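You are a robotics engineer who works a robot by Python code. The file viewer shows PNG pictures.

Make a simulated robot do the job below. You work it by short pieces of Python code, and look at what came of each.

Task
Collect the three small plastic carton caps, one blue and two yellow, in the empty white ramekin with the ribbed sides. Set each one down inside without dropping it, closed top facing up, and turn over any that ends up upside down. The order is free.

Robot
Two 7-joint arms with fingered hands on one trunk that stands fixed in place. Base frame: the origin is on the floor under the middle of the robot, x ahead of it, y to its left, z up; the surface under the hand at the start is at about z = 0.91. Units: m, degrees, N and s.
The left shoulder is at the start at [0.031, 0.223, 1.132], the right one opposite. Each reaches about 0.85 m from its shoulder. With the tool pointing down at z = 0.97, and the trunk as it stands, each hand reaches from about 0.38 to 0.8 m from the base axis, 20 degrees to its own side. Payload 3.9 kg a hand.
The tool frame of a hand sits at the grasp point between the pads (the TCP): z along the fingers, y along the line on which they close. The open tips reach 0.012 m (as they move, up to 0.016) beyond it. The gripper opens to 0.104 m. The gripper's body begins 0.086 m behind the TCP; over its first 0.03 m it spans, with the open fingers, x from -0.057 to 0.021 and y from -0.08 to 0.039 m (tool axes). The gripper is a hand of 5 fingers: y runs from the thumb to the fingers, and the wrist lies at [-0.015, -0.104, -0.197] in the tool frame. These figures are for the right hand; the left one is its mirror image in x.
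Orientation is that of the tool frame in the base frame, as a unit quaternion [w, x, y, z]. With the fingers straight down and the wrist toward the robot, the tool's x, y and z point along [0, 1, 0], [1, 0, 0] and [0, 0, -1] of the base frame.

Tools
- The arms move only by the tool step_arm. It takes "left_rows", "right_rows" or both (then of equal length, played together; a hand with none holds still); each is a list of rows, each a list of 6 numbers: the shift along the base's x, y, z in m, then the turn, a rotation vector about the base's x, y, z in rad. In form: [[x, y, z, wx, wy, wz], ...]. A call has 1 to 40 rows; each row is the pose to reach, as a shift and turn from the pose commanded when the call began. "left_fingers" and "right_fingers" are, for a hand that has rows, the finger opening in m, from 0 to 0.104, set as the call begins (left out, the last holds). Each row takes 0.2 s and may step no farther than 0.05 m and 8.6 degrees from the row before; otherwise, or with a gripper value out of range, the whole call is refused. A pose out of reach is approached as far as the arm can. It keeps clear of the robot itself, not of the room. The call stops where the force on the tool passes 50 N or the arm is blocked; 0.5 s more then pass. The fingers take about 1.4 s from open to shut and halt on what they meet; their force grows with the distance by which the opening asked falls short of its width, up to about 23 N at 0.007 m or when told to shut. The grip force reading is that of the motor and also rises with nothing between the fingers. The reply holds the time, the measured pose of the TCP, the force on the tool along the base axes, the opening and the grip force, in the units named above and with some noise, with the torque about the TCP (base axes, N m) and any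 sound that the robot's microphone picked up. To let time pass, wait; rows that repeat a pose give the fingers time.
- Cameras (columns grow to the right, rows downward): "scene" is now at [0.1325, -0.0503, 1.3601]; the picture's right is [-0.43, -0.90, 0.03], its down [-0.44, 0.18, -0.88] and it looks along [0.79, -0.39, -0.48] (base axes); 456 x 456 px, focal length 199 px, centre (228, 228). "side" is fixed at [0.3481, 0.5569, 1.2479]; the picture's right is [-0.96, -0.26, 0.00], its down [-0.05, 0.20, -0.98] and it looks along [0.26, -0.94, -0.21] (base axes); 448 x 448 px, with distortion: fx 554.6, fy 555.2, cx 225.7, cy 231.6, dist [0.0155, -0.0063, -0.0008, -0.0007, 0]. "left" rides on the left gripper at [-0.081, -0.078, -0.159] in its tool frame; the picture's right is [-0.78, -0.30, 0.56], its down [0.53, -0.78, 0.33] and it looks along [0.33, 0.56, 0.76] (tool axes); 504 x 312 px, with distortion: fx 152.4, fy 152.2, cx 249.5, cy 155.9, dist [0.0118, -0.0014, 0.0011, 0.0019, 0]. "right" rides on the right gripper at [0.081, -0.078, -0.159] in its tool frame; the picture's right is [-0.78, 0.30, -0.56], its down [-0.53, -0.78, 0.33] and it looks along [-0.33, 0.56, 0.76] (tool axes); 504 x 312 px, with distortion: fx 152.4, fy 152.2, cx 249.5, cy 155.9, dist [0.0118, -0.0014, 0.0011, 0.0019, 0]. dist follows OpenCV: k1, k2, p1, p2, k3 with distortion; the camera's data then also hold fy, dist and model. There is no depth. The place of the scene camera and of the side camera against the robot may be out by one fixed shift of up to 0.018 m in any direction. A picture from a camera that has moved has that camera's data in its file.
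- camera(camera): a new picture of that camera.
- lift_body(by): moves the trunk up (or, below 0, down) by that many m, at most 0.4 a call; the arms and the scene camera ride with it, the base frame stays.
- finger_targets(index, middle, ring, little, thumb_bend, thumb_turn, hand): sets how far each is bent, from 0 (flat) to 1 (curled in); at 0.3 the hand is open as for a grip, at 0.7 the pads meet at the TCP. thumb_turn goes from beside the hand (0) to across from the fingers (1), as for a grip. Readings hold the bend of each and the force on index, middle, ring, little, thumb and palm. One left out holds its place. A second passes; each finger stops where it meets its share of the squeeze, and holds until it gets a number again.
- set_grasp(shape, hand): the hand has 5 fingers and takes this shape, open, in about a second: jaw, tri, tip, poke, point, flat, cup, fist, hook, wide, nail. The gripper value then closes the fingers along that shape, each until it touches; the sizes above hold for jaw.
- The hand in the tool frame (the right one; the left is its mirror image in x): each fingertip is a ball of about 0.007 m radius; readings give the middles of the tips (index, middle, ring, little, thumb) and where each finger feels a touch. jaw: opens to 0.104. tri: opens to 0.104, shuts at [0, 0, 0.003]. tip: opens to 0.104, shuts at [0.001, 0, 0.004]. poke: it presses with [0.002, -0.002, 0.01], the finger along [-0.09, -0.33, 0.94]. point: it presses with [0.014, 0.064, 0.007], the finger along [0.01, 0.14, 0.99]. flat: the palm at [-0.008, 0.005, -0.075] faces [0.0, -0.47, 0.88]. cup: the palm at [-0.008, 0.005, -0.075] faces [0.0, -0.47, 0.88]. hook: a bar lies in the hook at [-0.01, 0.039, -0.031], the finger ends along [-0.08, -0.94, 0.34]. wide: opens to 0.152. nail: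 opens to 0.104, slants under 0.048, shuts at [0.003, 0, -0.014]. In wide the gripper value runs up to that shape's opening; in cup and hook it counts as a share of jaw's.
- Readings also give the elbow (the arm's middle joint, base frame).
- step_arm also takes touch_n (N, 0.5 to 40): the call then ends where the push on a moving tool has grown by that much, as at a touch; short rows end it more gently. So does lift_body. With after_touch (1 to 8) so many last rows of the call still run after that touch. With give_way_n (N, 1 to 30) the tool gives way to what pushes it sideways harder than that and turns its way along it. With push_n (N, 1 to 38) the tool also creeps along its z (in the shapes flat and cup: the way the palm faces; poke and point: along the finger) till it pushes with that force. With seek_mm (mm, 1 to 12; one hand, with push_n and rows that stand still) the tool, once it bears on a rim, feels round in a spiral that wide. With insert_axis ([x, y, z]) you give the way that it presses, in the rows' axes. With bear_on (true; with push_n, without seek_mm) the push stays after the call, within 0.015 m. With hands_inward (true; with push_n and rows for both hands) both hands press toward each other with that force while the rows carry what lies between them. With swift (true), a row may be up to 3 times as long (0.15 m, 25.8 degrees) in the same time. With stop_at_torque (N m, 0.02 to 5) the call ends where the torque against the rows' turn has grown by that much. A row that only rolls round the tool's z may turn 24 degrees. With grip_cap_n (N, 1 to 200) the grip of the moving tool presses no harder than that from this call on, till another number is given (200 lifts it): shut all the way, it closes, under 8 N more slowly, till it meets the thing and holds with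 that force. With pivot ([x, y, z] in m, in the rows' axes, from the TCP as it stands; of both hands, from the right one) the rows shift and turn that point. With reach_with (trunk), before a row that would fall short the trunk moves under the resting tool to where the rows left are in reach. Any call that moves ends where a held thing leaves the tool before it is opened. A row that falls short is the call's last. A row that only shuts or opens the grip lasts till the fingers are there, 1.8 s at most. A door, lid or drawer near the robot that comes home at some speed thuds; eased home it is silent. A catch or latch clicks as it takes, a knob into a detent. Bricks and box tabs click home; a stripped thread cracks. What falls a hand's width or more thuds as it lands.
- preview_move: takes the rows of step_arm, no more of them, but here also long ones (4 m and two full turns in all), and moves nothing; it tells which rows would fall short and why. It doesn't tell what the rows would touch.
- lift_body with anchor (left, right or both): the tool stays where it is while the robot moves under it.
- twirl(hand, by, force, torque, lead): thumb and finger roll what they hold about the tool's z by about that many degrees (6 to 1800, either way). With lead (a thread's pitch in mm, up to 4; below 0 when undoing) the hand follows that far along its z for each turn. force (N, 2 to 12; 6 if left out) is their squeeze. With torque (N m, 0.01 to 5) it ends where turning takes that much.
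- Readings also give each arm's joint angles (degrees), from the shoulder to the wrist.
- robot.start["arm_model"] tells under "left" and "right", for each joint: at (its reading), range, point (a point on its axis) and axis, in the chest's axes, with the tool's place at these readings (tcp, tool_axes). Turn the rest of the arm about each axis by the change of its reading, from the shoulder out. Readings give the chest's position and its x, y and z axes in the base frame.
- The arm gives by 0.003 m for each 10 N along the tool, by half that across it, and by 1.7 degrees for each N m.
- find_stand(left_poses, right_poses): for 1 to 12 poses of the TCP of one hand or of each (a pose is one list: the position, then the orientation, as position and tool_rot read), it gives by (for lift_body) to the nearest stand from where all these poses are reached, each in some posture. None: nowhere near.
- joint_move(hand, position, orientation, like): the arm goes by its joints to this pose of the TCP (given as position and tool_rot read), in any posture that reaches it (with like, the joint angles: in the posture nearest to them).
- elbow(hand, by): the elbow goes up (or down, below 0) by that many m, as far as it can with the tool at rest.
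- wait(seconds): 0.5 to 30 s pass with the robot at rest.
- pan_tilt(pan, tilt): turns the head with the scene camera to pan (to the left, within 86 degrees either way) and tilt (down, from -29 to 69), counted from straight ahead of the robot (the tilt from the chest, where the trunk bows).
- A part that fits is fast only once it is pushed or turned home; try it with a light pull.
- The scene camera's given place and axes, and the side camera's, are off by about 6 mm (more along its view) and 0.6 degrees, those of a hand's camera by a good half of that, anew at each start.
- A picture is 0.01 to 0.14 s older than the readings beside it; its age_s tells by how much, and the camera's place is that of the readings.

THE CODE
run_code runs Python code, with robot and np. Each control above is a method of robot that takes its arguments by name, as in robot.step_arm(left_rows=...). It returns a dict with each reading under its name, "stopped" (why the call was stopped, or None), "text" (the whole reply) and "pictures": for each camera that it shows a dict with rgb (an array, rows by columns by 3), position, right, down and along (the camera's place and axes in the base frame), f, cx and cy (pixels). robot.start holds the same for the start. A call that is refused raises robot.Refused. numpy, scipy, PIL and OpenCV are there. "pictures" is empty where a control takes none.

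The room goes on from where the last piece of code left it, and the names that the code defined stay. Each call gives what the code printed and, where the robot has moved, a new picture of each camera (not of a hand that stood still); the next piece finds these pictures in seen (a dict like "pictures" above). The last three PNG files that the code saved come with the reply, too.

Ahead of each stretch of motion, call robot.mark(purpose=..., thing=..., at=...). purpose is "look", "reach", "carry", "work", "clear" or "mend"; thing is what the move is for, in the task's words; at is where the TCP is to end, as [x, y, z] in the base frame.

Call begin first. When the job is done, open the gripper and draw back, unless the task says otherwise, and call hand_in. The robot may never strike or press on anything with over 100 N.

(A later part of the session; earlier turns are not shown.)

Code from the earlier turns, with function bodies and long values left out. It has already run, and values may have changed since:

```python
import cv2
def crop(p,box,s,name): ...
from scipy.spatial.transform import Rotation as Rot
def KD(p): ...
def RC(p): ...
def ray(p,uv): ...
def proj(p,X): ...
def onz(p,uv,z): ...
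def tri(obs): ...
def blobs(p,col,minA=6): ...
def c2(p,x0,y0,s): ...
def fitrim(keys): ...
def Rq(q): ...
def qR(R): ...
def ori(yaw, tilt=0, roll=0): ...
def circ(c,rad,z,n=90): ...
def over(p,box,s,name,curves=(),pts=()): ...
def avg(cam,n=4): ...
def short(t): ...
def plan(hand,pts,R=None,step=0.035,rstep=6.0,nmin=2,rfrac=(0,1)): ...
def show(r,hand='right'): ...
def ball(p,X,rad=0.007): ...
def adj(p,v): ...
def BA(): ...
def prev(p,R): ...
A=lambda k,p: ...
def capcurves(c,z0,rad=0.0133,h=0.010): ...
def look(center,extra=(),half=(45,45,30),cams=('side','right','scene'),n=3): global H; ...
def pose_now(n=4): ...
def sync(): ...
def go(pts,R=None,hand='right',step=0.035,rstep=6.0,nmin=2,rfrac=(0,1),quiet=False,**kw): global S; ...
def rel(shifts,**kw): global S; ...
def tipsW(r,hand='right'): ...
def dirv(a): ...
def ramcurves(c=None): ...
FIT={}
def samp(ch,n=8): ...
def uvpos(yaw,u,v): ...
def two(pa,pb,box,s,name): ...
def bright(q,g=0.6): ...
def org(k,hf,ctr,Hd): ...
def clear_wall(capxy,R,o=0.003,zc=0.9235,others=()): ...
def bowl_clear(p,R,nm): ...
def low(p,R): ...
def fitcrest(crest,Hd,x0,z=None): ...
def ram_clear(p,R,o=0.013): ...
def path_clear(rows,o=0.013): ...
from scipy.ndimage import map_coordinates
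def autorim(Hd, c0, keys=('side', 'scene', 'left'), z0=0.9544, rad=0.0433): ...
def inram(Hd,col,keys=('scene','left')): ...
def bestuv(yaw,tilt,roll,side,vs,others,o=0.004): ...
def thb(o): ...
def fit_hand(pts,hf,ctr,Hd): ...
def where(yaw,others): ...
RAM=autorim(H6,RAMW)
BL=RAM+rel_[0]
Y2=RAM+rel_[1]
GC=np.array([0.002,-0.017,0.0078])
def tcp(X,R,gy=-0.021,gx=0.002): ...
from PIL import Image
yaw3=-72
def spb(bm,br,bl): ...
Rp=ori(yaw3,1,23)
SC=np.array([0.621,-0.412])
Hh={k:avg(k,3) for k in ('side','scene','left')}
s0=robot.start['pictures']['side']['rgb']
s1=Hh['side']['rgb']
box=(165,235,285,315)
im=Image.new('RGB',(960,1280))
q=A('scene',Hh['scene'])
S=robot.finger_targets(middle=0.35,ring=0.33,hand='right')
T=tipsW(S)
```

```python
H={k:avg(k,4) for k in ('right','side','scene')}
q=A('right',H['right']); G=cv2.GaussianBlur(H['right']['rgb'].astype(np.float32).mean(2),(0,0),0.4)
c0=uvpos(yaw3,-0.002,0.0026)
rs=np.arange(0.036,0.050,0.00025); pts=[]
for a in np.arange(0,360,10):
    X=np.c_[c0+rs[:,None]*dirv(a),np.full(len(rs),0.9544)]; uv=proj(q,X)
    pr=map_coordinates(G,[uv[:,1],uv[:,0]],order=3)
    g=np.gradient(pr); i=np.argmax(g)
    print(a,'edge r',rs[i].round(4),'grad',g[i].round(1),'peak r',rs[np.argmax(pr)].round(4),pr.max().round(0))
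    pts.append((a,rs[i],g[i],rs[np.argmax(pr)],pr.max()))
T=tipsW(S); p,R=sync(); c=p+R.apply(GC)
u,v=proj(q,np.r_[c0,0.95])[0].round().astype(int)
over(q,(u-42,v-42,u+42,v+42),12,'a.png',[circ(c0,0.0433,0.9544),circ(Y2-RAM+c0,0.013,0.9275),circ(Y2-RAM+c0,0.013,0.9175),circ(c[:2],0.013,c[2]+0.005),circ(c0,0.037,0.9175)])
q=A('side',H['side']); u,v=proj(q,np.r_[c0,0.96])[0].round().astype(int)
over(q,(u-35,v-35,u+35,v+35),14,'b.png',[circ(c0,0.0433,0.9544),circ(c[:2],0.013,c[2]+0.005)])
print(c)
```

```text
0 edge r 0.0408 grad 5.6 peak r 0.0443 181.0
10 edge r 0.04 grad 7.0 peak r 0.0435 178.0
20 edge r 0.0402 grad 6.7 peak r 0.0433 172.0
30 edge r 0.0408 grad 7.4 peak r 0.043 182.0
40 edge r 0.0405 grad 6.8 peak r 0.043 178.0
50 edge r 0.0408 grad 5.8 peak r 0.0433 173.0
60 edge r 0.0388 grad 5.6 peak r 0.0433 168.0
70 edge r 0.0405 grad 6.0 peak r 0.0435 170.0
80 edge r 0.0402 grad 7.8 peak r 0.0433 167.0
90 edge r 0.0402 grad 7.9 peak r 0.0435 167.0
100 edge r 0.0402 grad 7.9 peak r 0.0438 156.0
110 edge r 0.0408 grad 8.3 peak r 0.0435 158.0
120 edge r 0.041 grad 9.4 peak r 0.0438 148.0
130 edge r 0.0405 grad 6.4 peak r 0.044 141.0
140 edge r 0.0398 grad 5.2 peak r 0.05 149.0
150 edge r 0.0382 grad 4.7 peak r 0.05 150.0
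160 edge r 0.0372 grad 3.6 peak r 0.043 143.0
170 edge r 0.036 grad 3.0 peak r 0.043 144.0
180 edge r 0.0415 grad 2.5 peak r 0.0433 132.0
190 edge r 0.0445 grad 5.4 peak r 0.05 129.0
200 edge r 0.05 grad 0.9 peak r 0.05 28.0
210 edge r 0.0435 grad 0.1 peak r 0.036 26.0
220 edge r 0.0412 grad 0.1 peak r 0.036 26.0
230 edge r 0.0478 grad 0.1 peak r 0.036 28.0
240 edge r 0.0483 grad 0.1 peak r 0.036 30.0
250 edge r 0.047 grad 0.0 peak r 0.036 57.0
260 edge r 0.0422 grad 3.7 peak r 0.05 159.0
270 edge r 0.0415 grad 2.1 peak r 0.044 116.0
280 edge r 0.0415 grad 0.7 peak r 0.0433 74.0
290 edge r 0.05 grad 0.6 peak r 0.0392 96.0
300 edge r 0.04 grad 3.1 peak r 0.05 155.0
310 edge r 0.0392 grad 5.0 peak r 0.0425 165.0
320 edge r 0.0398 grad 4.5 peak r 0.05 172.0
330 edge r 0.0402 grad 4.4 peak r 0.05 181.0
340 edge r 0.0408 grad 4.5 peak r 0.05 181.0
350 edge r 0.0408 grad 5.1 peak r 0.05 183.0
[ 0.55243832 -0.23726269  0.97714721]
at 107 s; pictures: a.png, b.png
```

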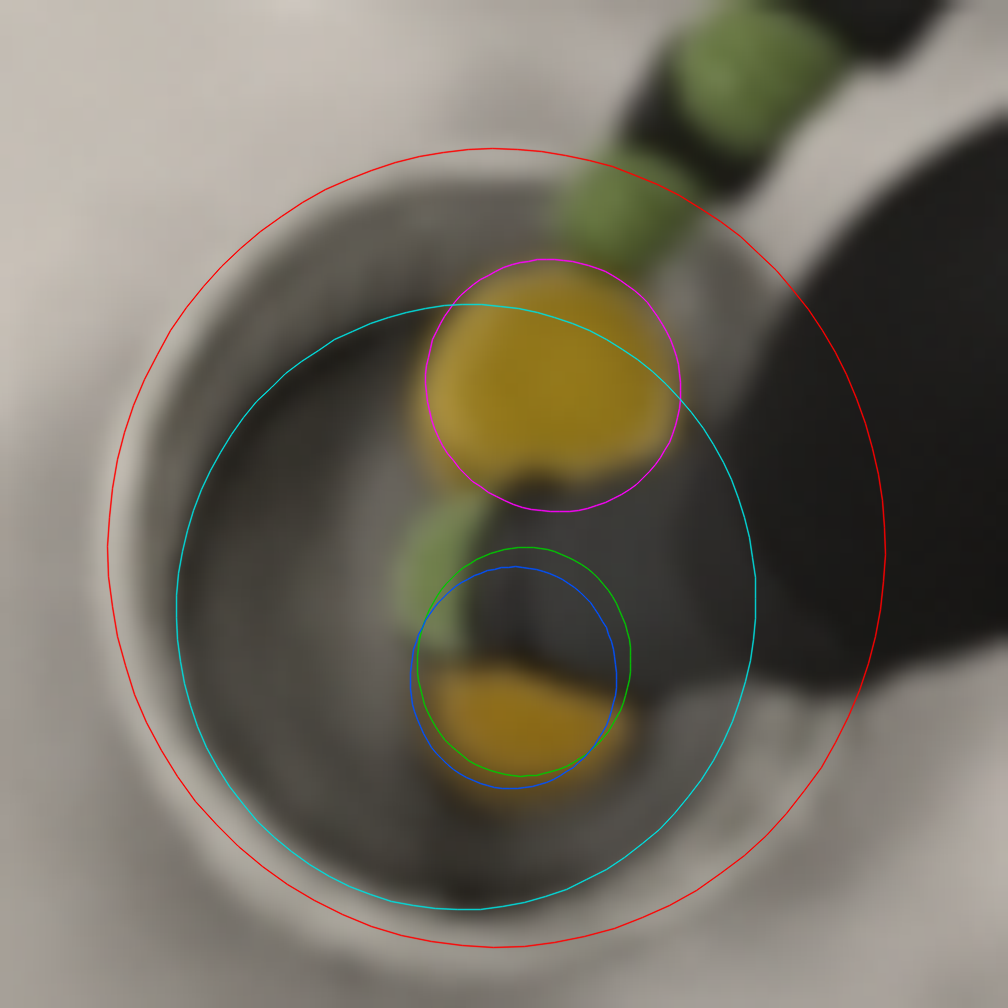

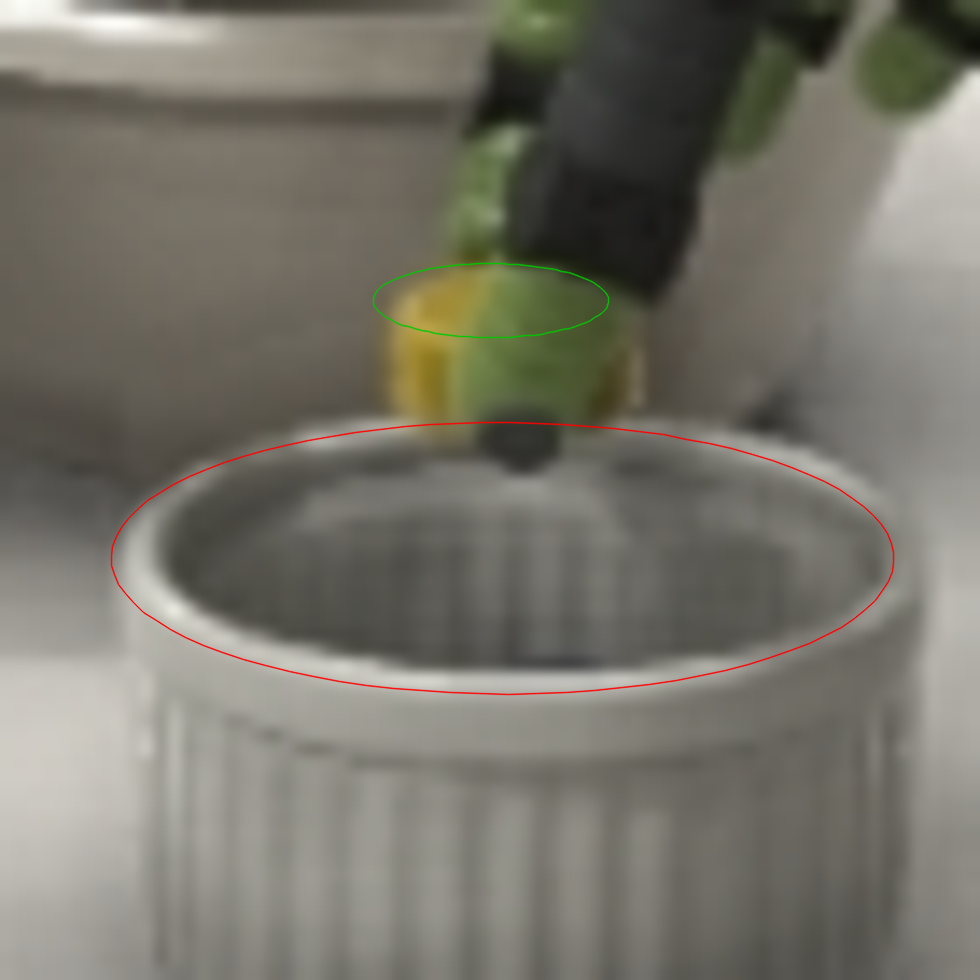

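```python
RAMw=RAM.copy(); BLw=BL.copy(); Y2w=Y2.copy()
d=c0-RAM; RAM=c0.copy(); BL=BL+d; Y2=Y2+d
FIT['steel']=np.array([0.6185,-0.4185,0.977,0.094])
SP=spb(0.25,0.24,0.29)
way=[(0.0015,0.008,0.958),(0.001,0.0145,0.945),(0.001,0.0185,0.9365)]
pts=[np.r_[uvpos(yaw3,u_,v_),z_]-Rp.apply(GC) for u_,v_,z_ in way]
for (u_,v_,z_),p_ in zip(way+[(0.001,0.0185,0.9235)],pts+[np.r_[uvpos(yaw3,0.001,0.0185),0.9235]-Rp.apply(GC)]):
    print(clear_wall(uvpos(yaw3,u_,v_),Rp,0,z_,[BL,Y2]),bowl_clear(p_,Rp,'steel'),low(p_,Rp))
S=go(pts,Rp,step=0.008,touch_n=2.5)
c=where(yaw3,[BL,Y2])
look(np.r_[RAM,0.94],[circ(RAM,0.0433,0.9544),circ(c[:2],0.013,c[2]+0.005),circ(Y2,0.013,0.9275),circ(BL,0.013,0.9275)],half=(45,50,28))
```

```text
[12.5 11.1 27.2 34.5 38.1 26.5] 9.2 39.5
[ 6.5  4.7 16.  25.9 31.8 16.2] 9.8 26.5
[ 3.8  2.2 11.3 22.9 29.7 11.9] 12.5 18.0
[-0.2  1.7  3.4 19.2 27.5  6.1] 17.3 5.0
8 rows; aim [ 0.5686 -0.2462  0.9432]
t 109.6 stopped None
   position [0.568, -0.2467, 0.9449]
   tool_rot [-0.021, 0.967, 0.159, 0.198]
   ft_force [-0.5, -0.1, 0.7]
   ft_torque [0.0, -0.01, -0.01]
   finger_gap 0.0238
   grip_force 2.5
   bend [0.71, 0.25, 0.23, 0.29, 0.36, 0.98]
   finger forces [2.8, 0.0, 0.0, 0.0, 1.9, 0.0]
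   fingertips [[0.0033, 0.0028, 0.0028], [-0.0114, 0.0664, 0.0037], [-0.0291, 0.0689, -0.0027], [-0.0442, 0.0576, -0.0193], [0.0017, -0.035, 0.0064]]
   joint angles [127.9, 43.3, -106.6, 110.1, -113.2, 99.0, -39.3]
   ['right_touch: [[0.003, -0.0026, 0.0042], -, -, -, [0.0015, -0.0295, 0.0061]]', "right joints allow a turn about the tool's z of: [240.0, -100.0]", 'chest position: [0.0285, -0.0006, 1.0355]']
   settled [ 0.5692 -0.2446  0.9441]
cap [ 0.5685 -0.227   0.9374] uv [-0.0004  0.0194  0.    ] [ 4.1  0.7 12.8 23.1 31.4 13.4] [np.float64(0.0085), np.float64(0.0032)]
at 110 s; pictures: scene, right, side, a.png, b.png, c.png
```

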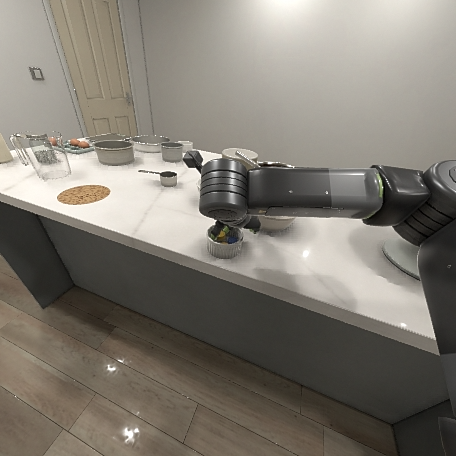

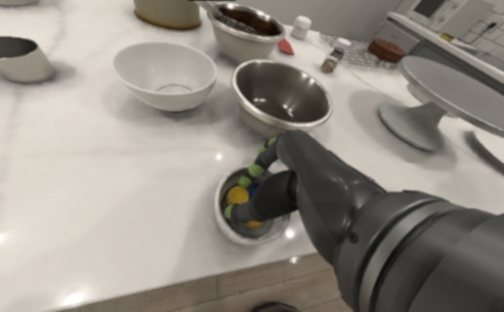

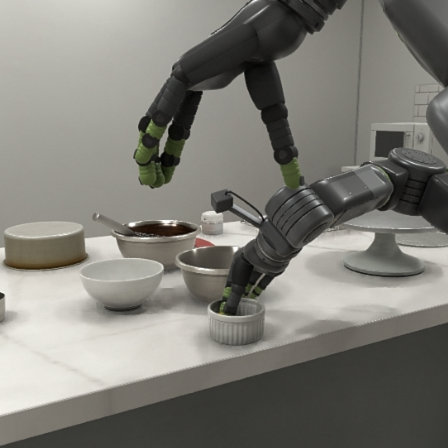

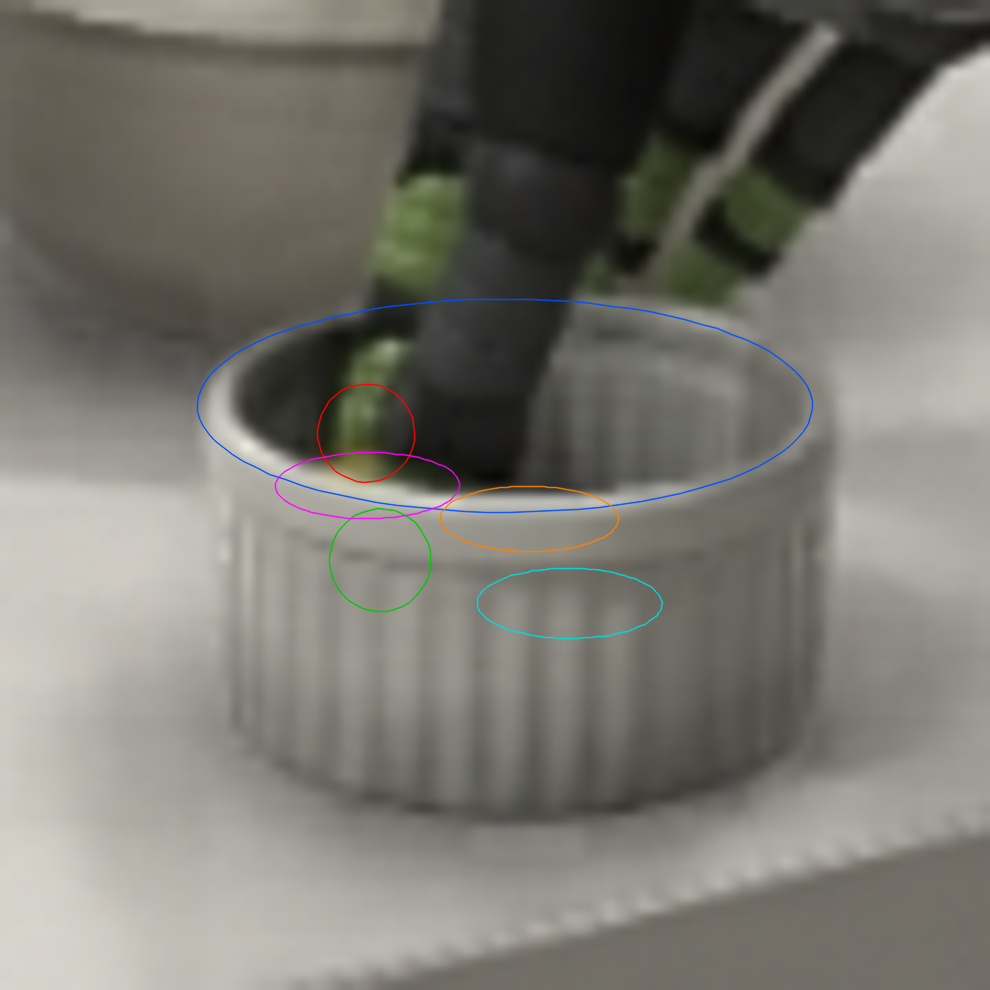

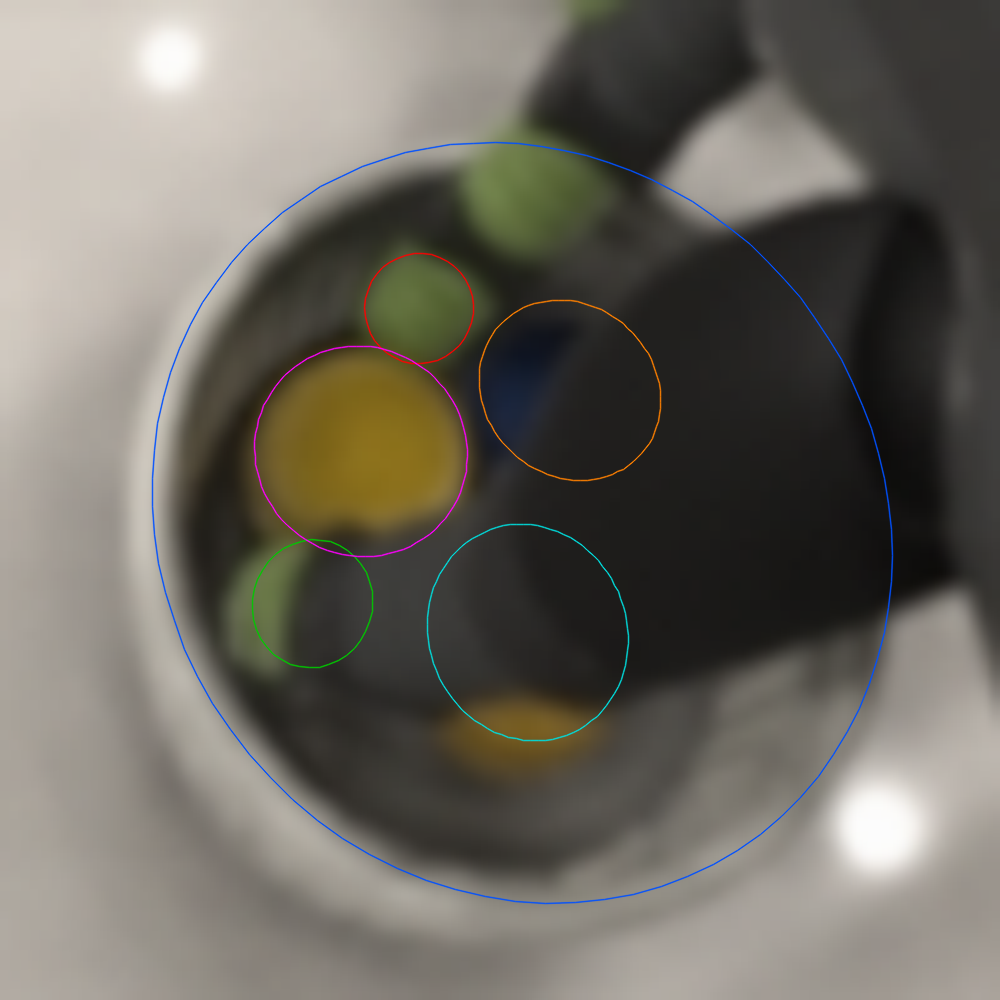

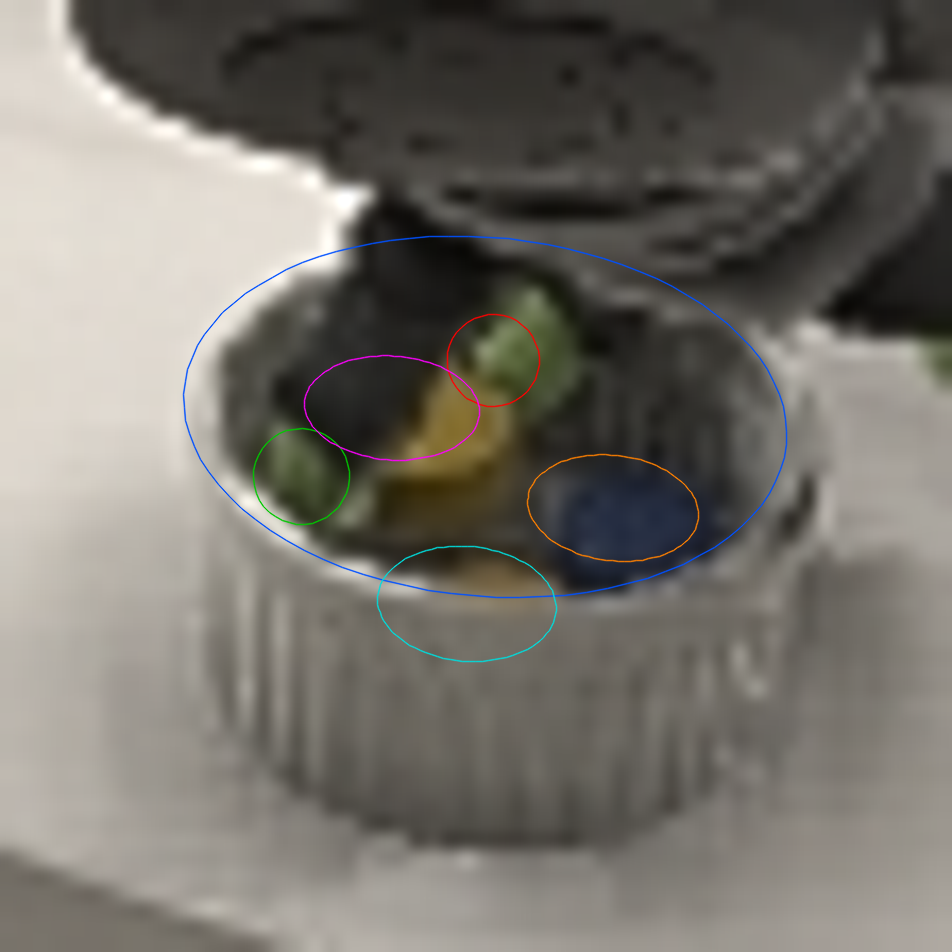

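```python
S=robot.wait(seconds=0.8); show(S)
F=np.array(S['right_mean force']); print('F in uv',Rot.from_euler('z',-yaw3,degrees=True).apply(F).round(2))
H={k:avg(k,4) for k in ('right','side','left')}
def crest(Hr,cg,angs):
    q=A('right',Hr); G=cv2.GaussianBlur(Hr['rgb'].astype(np.float32).mean(2),(0,0),0.4)
    rs=np.arange(0.036,0.048,0.00025); out=[]
    for a in angs:
        uv=proj(q,np.c_[cg+rs[:,None]*dirv(a),np.full(len(rs),0.9544)])
        pr=map_coordinates(G,[uv[:,1],uv[:,0]],order=3); g=np.gradient(pr); out.append((a,rs[np.argmax(g)],rs[np.argmax(pr)]))
    out=np.array(out); M=np.c_[np.cos(np.radians(out[:,0])),np.sin(np.radians(out[:,0]))]
    print(out.T.round(4))
    return cg+np.linalg.lstsq(M,out[:,1]-0.0404,rcond=None)[0]
c1=crest(H['right'],RAM,list(range(-40,131,10))); print('ram',c1,'uv shift',Rot.from_euler('z',-yaw3,degrees=True).apply(np.r_[c1-RAM,0]).round(4))
p,R=sync(); c=p+R.apply(GC); print('cap uv',Rot.from_euler('z',-yaw3,degrees=True).apply(np.r_[c[:2]-c1,0]).round(4),c)
q=A('right',H['right']); u,v=proj(q,np.r_[c1,0.95])[0].round().astype(int)
ball2=lambda P,r: np.array([P+r*(np.cos(t)*q['right']+np.sin(t)*q['down']) for t in np.linspace(0,2*np.pi,40)]) if isinstance(q,dict) else None
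cur=[circ(c1,0.0433,0.9544),circ(Y2-RAM+c1,0.013,0.9275),circ(c[:2],0.013,c[2]+0.005),circ(c[:2],0.013,0.9275)]
over(q,(u-45,v-48,u+45,v+42),11,'a.png',cur)
im=np.clip((H['right']['rgb']/255.)**0.55*255,0,255).astype(np.uint8)
Image.fromarray(im).crop((u-45,v-48,u+45,v+42)).resize((990,990),Image.BICUBIC).save('b.png')
q=A('left',H['left']); u,v=proj(q,np.r_[c1,0.95])[0].round().astype(int); print(u,v)
over(q,(u-50,v-50,u+50,v+50),10,'c.png',[circ(c1,0.0433,0.9544)])
```

```text
t 110.4 stopped None
   position [0.5679, -0.2468, 0.9447]
   tool_rot [-0.021, 0.967, 0.159, 0.198]
   ft_force [-1.3, 0.5, 0.7]
   ft_torque [-0.02, 0.0, -0.01]
   finger_gap 0.0238
   grip_force 2.2
   bend [0.71, 0.25, 0.23, 0.29, 0.36, 0.98]
   finger forces [2.8, 0.1, 0.1, 0.1, 1.9, 0.1]
   fingertips [[0.0033, 0.0028, 0.0028], [-0.0114, 0.0664, 0.0037], [-0.0291, 0.0689, -0.0027], [-0.0442, 0.0576, -0.0193], [0.0017, -0.035, 0.0064]]
   joint angles [127.9, 43.3, -106.7, 110.1, -113.2, 99.1, -39.3]
   ['right_mean force: [-0.28, 0.58, 0.25]', 'right_touch: [[0.0035, -0.0024, 0.0041], -, -, -, [0.0021, -0.0291, 0.006]]', 'chest position: [0.0285, -0.0006, 1.0355]']
F in uv [-0.64 -0.09  0.25]
[[-4.00e+01 -3.00e+01 -2.00e+01 -1.00e+01  0.00e+00  1.00e+01  2.00e+01
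   3.00e+01  4.00e+01  5.00e+01  6.00e+01  7.00e+01  8.00e+01  9.00e+01
   1.00e+02  1.10e+02  1.20e+02  1.30e+02]
 [ 4.02e-02  4.05e-02  4.00e-02  4.00e-02  4.05e-02  4.05e-02  4.05e-02
   4.10e-02  4.15e-02  4.18e-02  4.18e-02  4.18e-02  4.15e-02  4.18e-02
   4.25e-02  4.18e-02  4.12e-02  4.00e-02]
 [ 4.33e-02  4.80e-02  4.80e-02  4.80e-02  4.48e-02  4.40e-02  4.38e-02
   4.38e-02  4.43e-02  4.48e-02  4.50e-02  4.53e-02  4.50e-02  4.50e-02
   4.53e-02  4.50e-02  4.48e-02  4.80e-02]]
ram [ 0.55038336 -0.23217412] uv shift [-0.0011  0.0006  0.    ]
cap uv [0.0008 0.0187 0.    ] [ 0.56841554 -0.22717829  0.93706841]
439 95
at 110 s; pictures: scene, side, a.png, b.png, c.png
```

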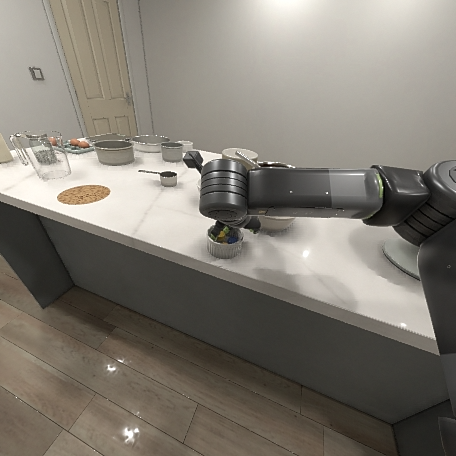

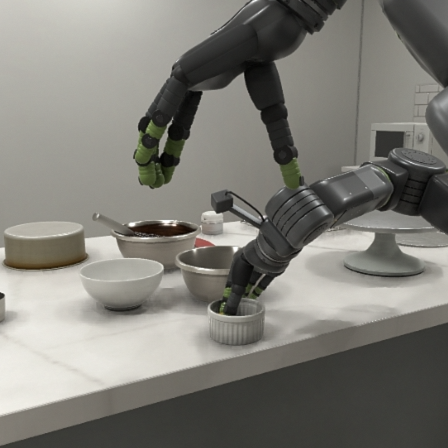

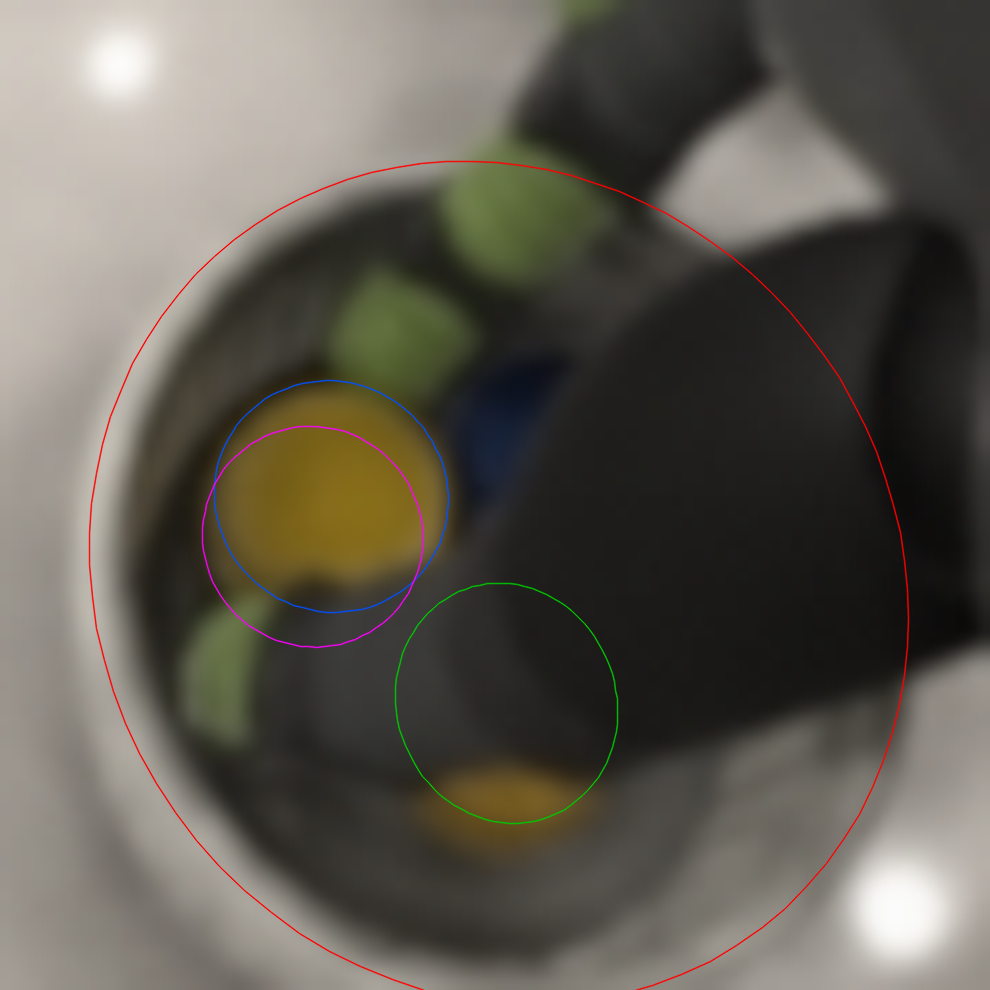

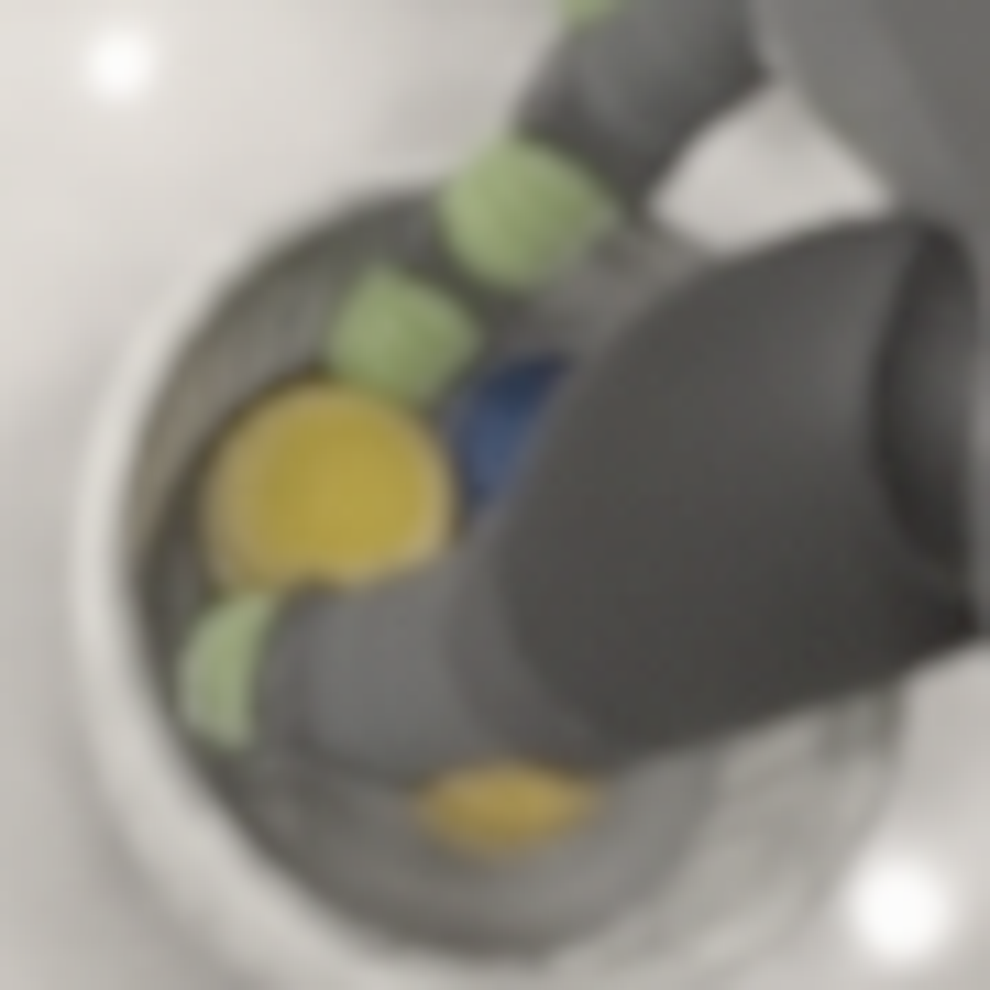

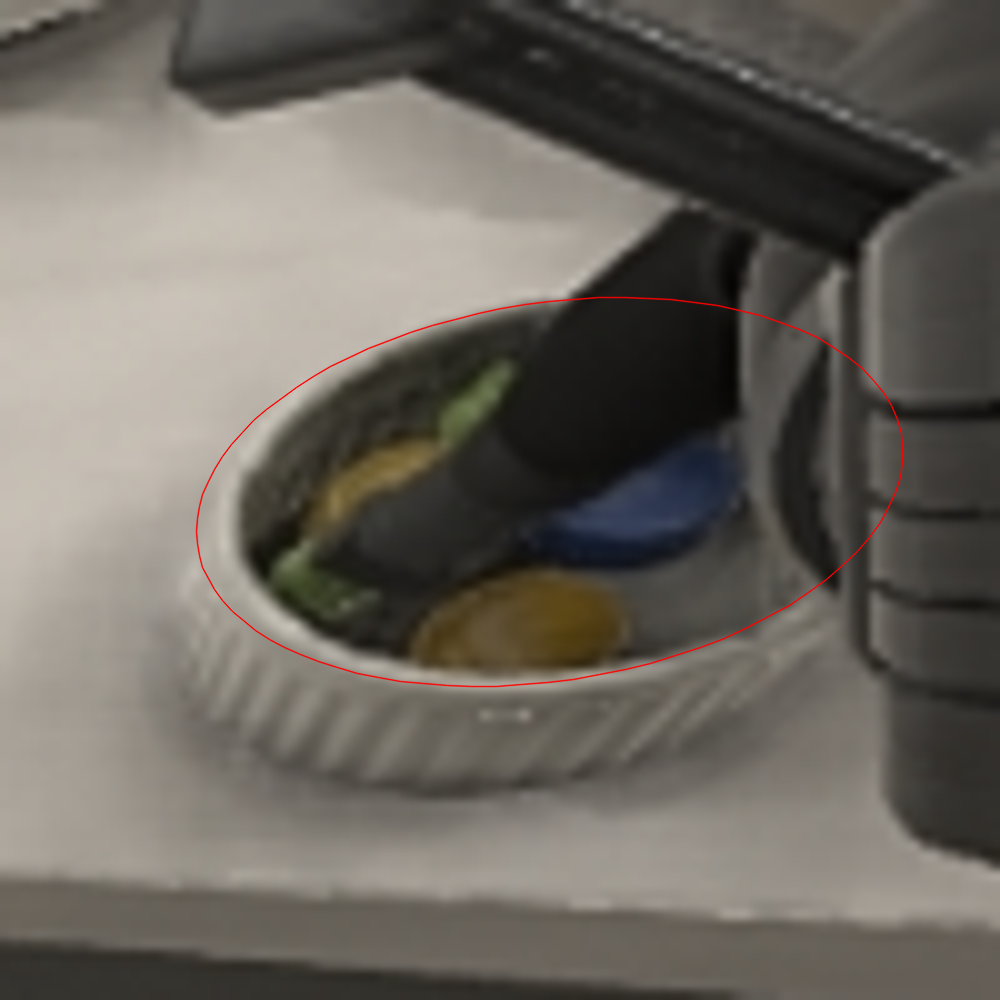

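```python
d=c1-RAM; RAM=c1.copy(); BL=BL+d; Y2=Y2+d
U=np.r_[dirv(yaw3),0]; V=np.r_[dirv(yaw3+90),0]
sh=[-U*a+V*b-np.array([0,0,1.0])*h for a,b,h in ((0.0015,0,0.002),(0.0025,0,0.0045),(0.003,0,0.007),(0.0035,0,0.0095),(0.0035,0,0.012),(0.0035,0,0.014),(0.0035,0,0.016))]
S=rel(sh,touch_n=2.0)
c=where(yaw3,[BL,Y2])
look(np.r_[RAM,0.94],[circ(RAM,0.0433,0.9544),circ(c[:2],0.013,c[2]+0.005),circ(Y2,0.013,0.9275),circ(BL,0.013,0.9275)],half=(45,50,28),cams=('left','right','scene'))
```

```text
t 112.3 stopped stopped in row 7 (right hand): the force on the tool changed by as much as was asked; the commanded pose now lies on the row's line, as far along as the tool got
   position [0.5686, -0.2435, 0.9319]
   tool_rot [-0.024, 0.967, 0.159, 0.198]
   ft_force [-1.0, 0.2, 1.0]
   ft_torque [0.03, -0.01, 0.02]
   finger_gap 0.0238
   grip_force 3.4
   bend [0.71, 0.29, 0.29, 0.29, 0.36, 0.98]
   finger forces [2.4, 0.0, 0.0, 0.1, 3.2, 0.1]
   fingertips [[0.0031, 0.0043, 0.0035], [-0.011, 0.0608, 0.0048], [-0.0279, 0.06, -0.0002], [-0.0442, 0.0576, -0.0193], [0.0031, -0.0348, 0.0063]]
   joint angles [126.5, 43.0, -107.0, 110.7, -114.1, 98.6, -37.8]
   ['right_touch: [[0.003, -0.0021, 0.0041], -, -, -, [0.0001, -0.0331, 0.0085]]', "right joints allow a turn about the tool's z of: [240.0, -100.0]", 'chest position: [0.0285, -0.0006, 1.0354]', "stopped in row 7 (right hand): the force on the tool changed by as much as was asked; the commanded pose now lies on the row's line, as far along as the tool got"]
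   settled [ 0.5673 -0.2409  0.9317]
cap [ 0.5666 -0.2233  0.9251] uv [-0.0034  0.0182  0.    ] [ 4.2 -2.   4.9 16.1 31.2  8.3] [np.float64(0.0099), np.float64(0.0013)]
at 112 s; pictures: scene, right, side, a.png, b.png, c.png
```

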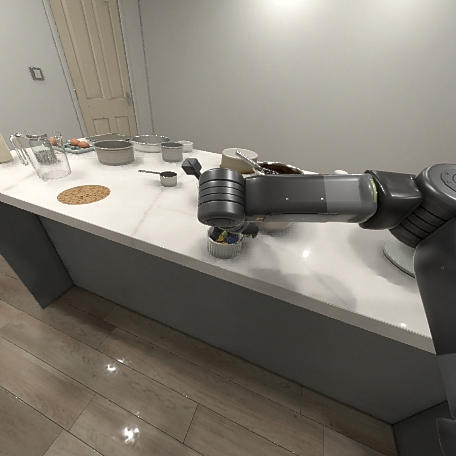

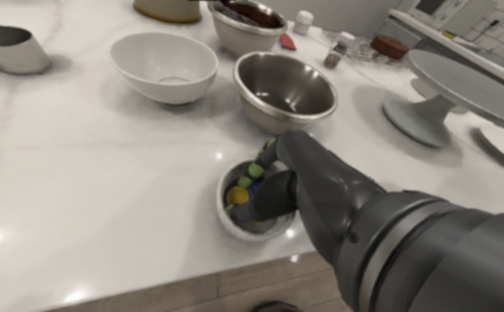

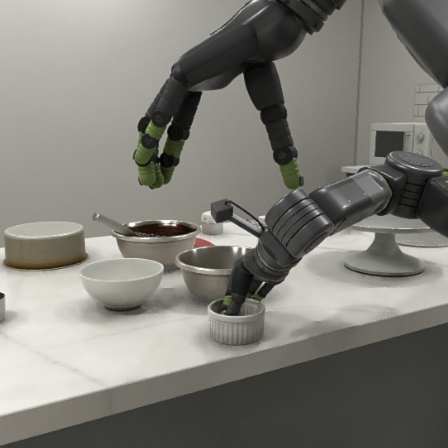

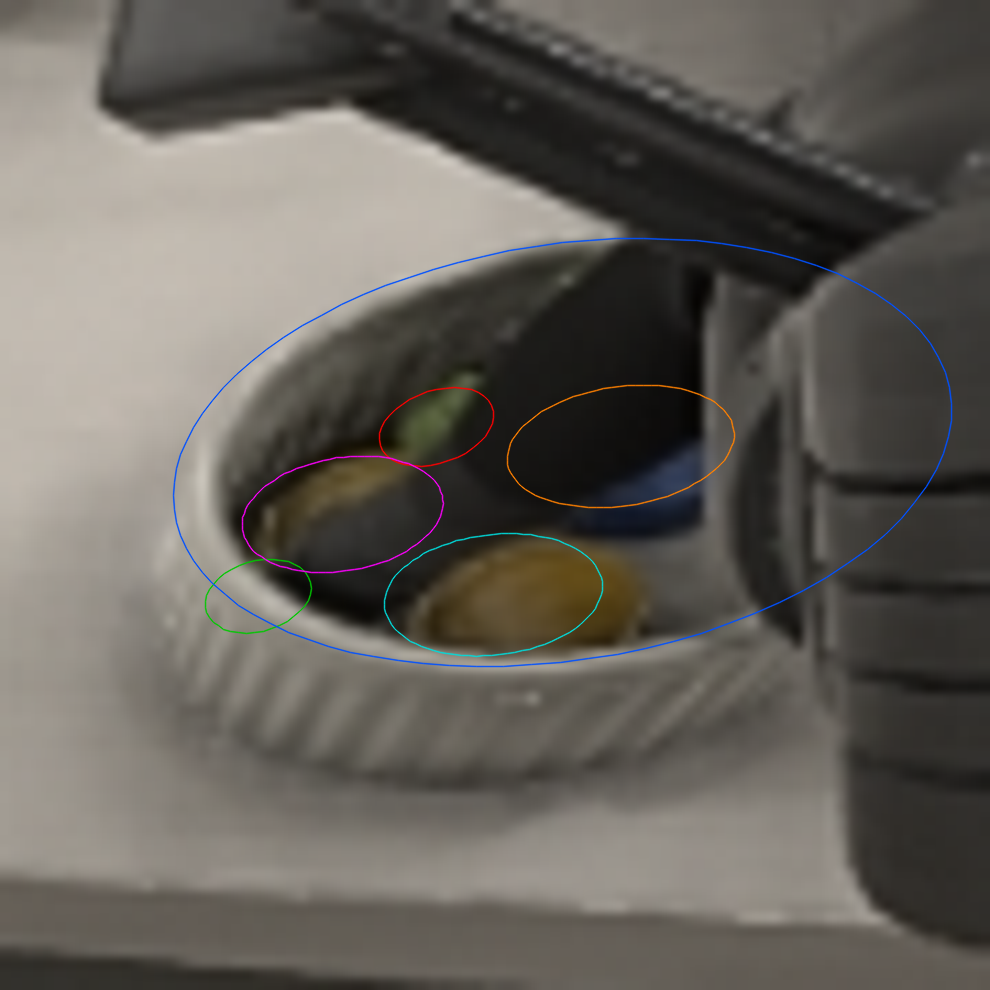

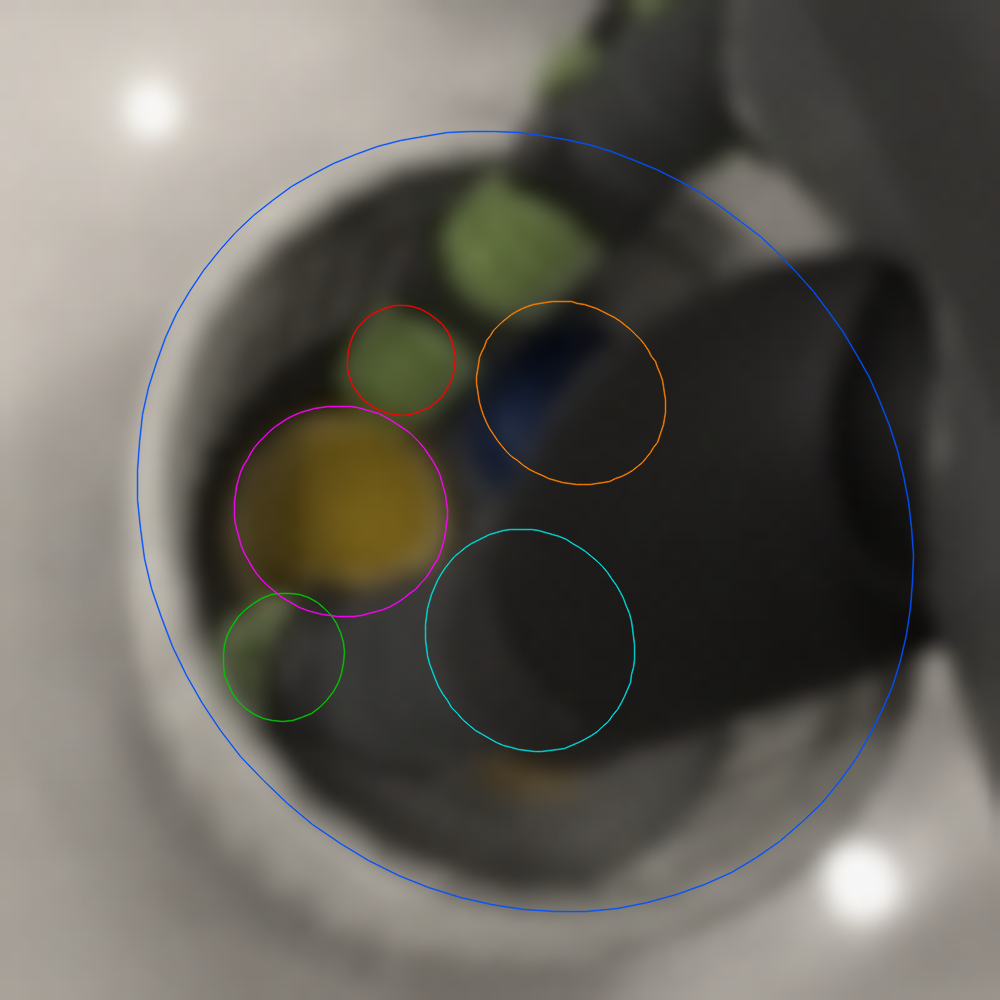

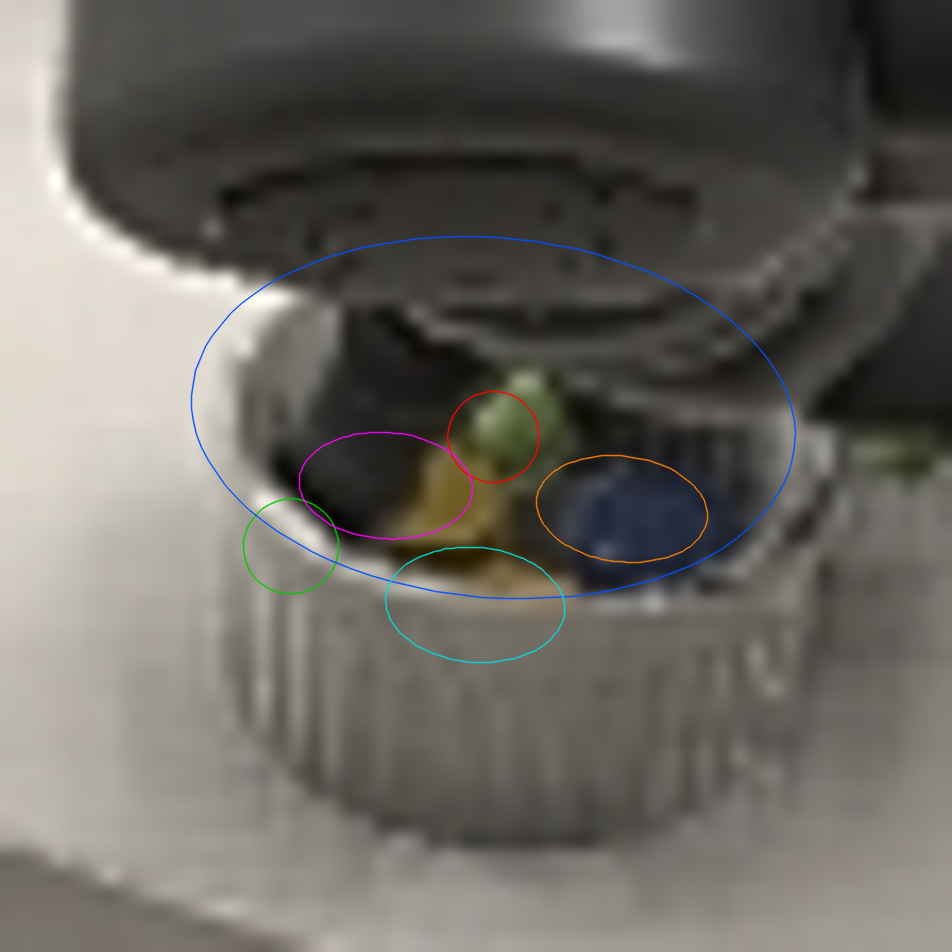

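```python
p,R=sync()
robot.mark(purpose='clear',thing='yellow carton cap',at=(p-R.apply([0,0,0.065])).round(4).tolist())
S=robot.finger_targets(thumb_bend=0.455,hand='right'); show(S)
c=where(yaw3,[BL,Y2])
look(np.r_[RAM,0.94],[circ(RAM,0.0433,0.9544),circ(c[:2],0.013,0.9275)],half=(45,50,28),cams=('left','right','scene'))
```

```text
t 113.7 stopped None
   position [0.5687, -0.2438, 0.9315]
   tool_rot [-0.022, 0.967, 0.159, 0.199]
   ft_force [-0.8, -0.6, 0.1]
   ft_torque [-0.01, 0.02, 0.0]
   finger_gap 0.025
   grip_force 1.3
   bend [0.71, 0.32, 0.32, 0.29, 0.44, 0.98]
   finger forces [0.8, 0.0, 0.0, 0.0, 1.6, 0.0]
   fingertips [[0.003, 0.0023, 0.0026], [-0.0115, 0.0556, 0.0047], [-0.028, 0.0568, -0.0002], [-0.0442, 0.0576, -0.0193], [0.0015, -0.0373, 0.0045]]
   joint angles [126.5, 43.0, -107.1, 110.8, -114.2, 98.6, -37.7]
   ['right_mean force: [-0.3, -0.34, 0.22]', 'right_touch: [[0.0027, -0.0043, 0.0032], -, -, -, [0.0043, -0.0516, -0.0165]]', 'chest position: [0.0287, -0.0009, 1.0355]']
cap [ 0.5667 -0.2237  0.9247] uv [-0.003   0.0182  0.    ] [ 3.8 -1.7  4.6 16.3 30.9  7.9] [np.float64(0.0096), np.float64(0.0014)]
at 114 s; pictures: scene, side, a.png, b.png, c.png
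```

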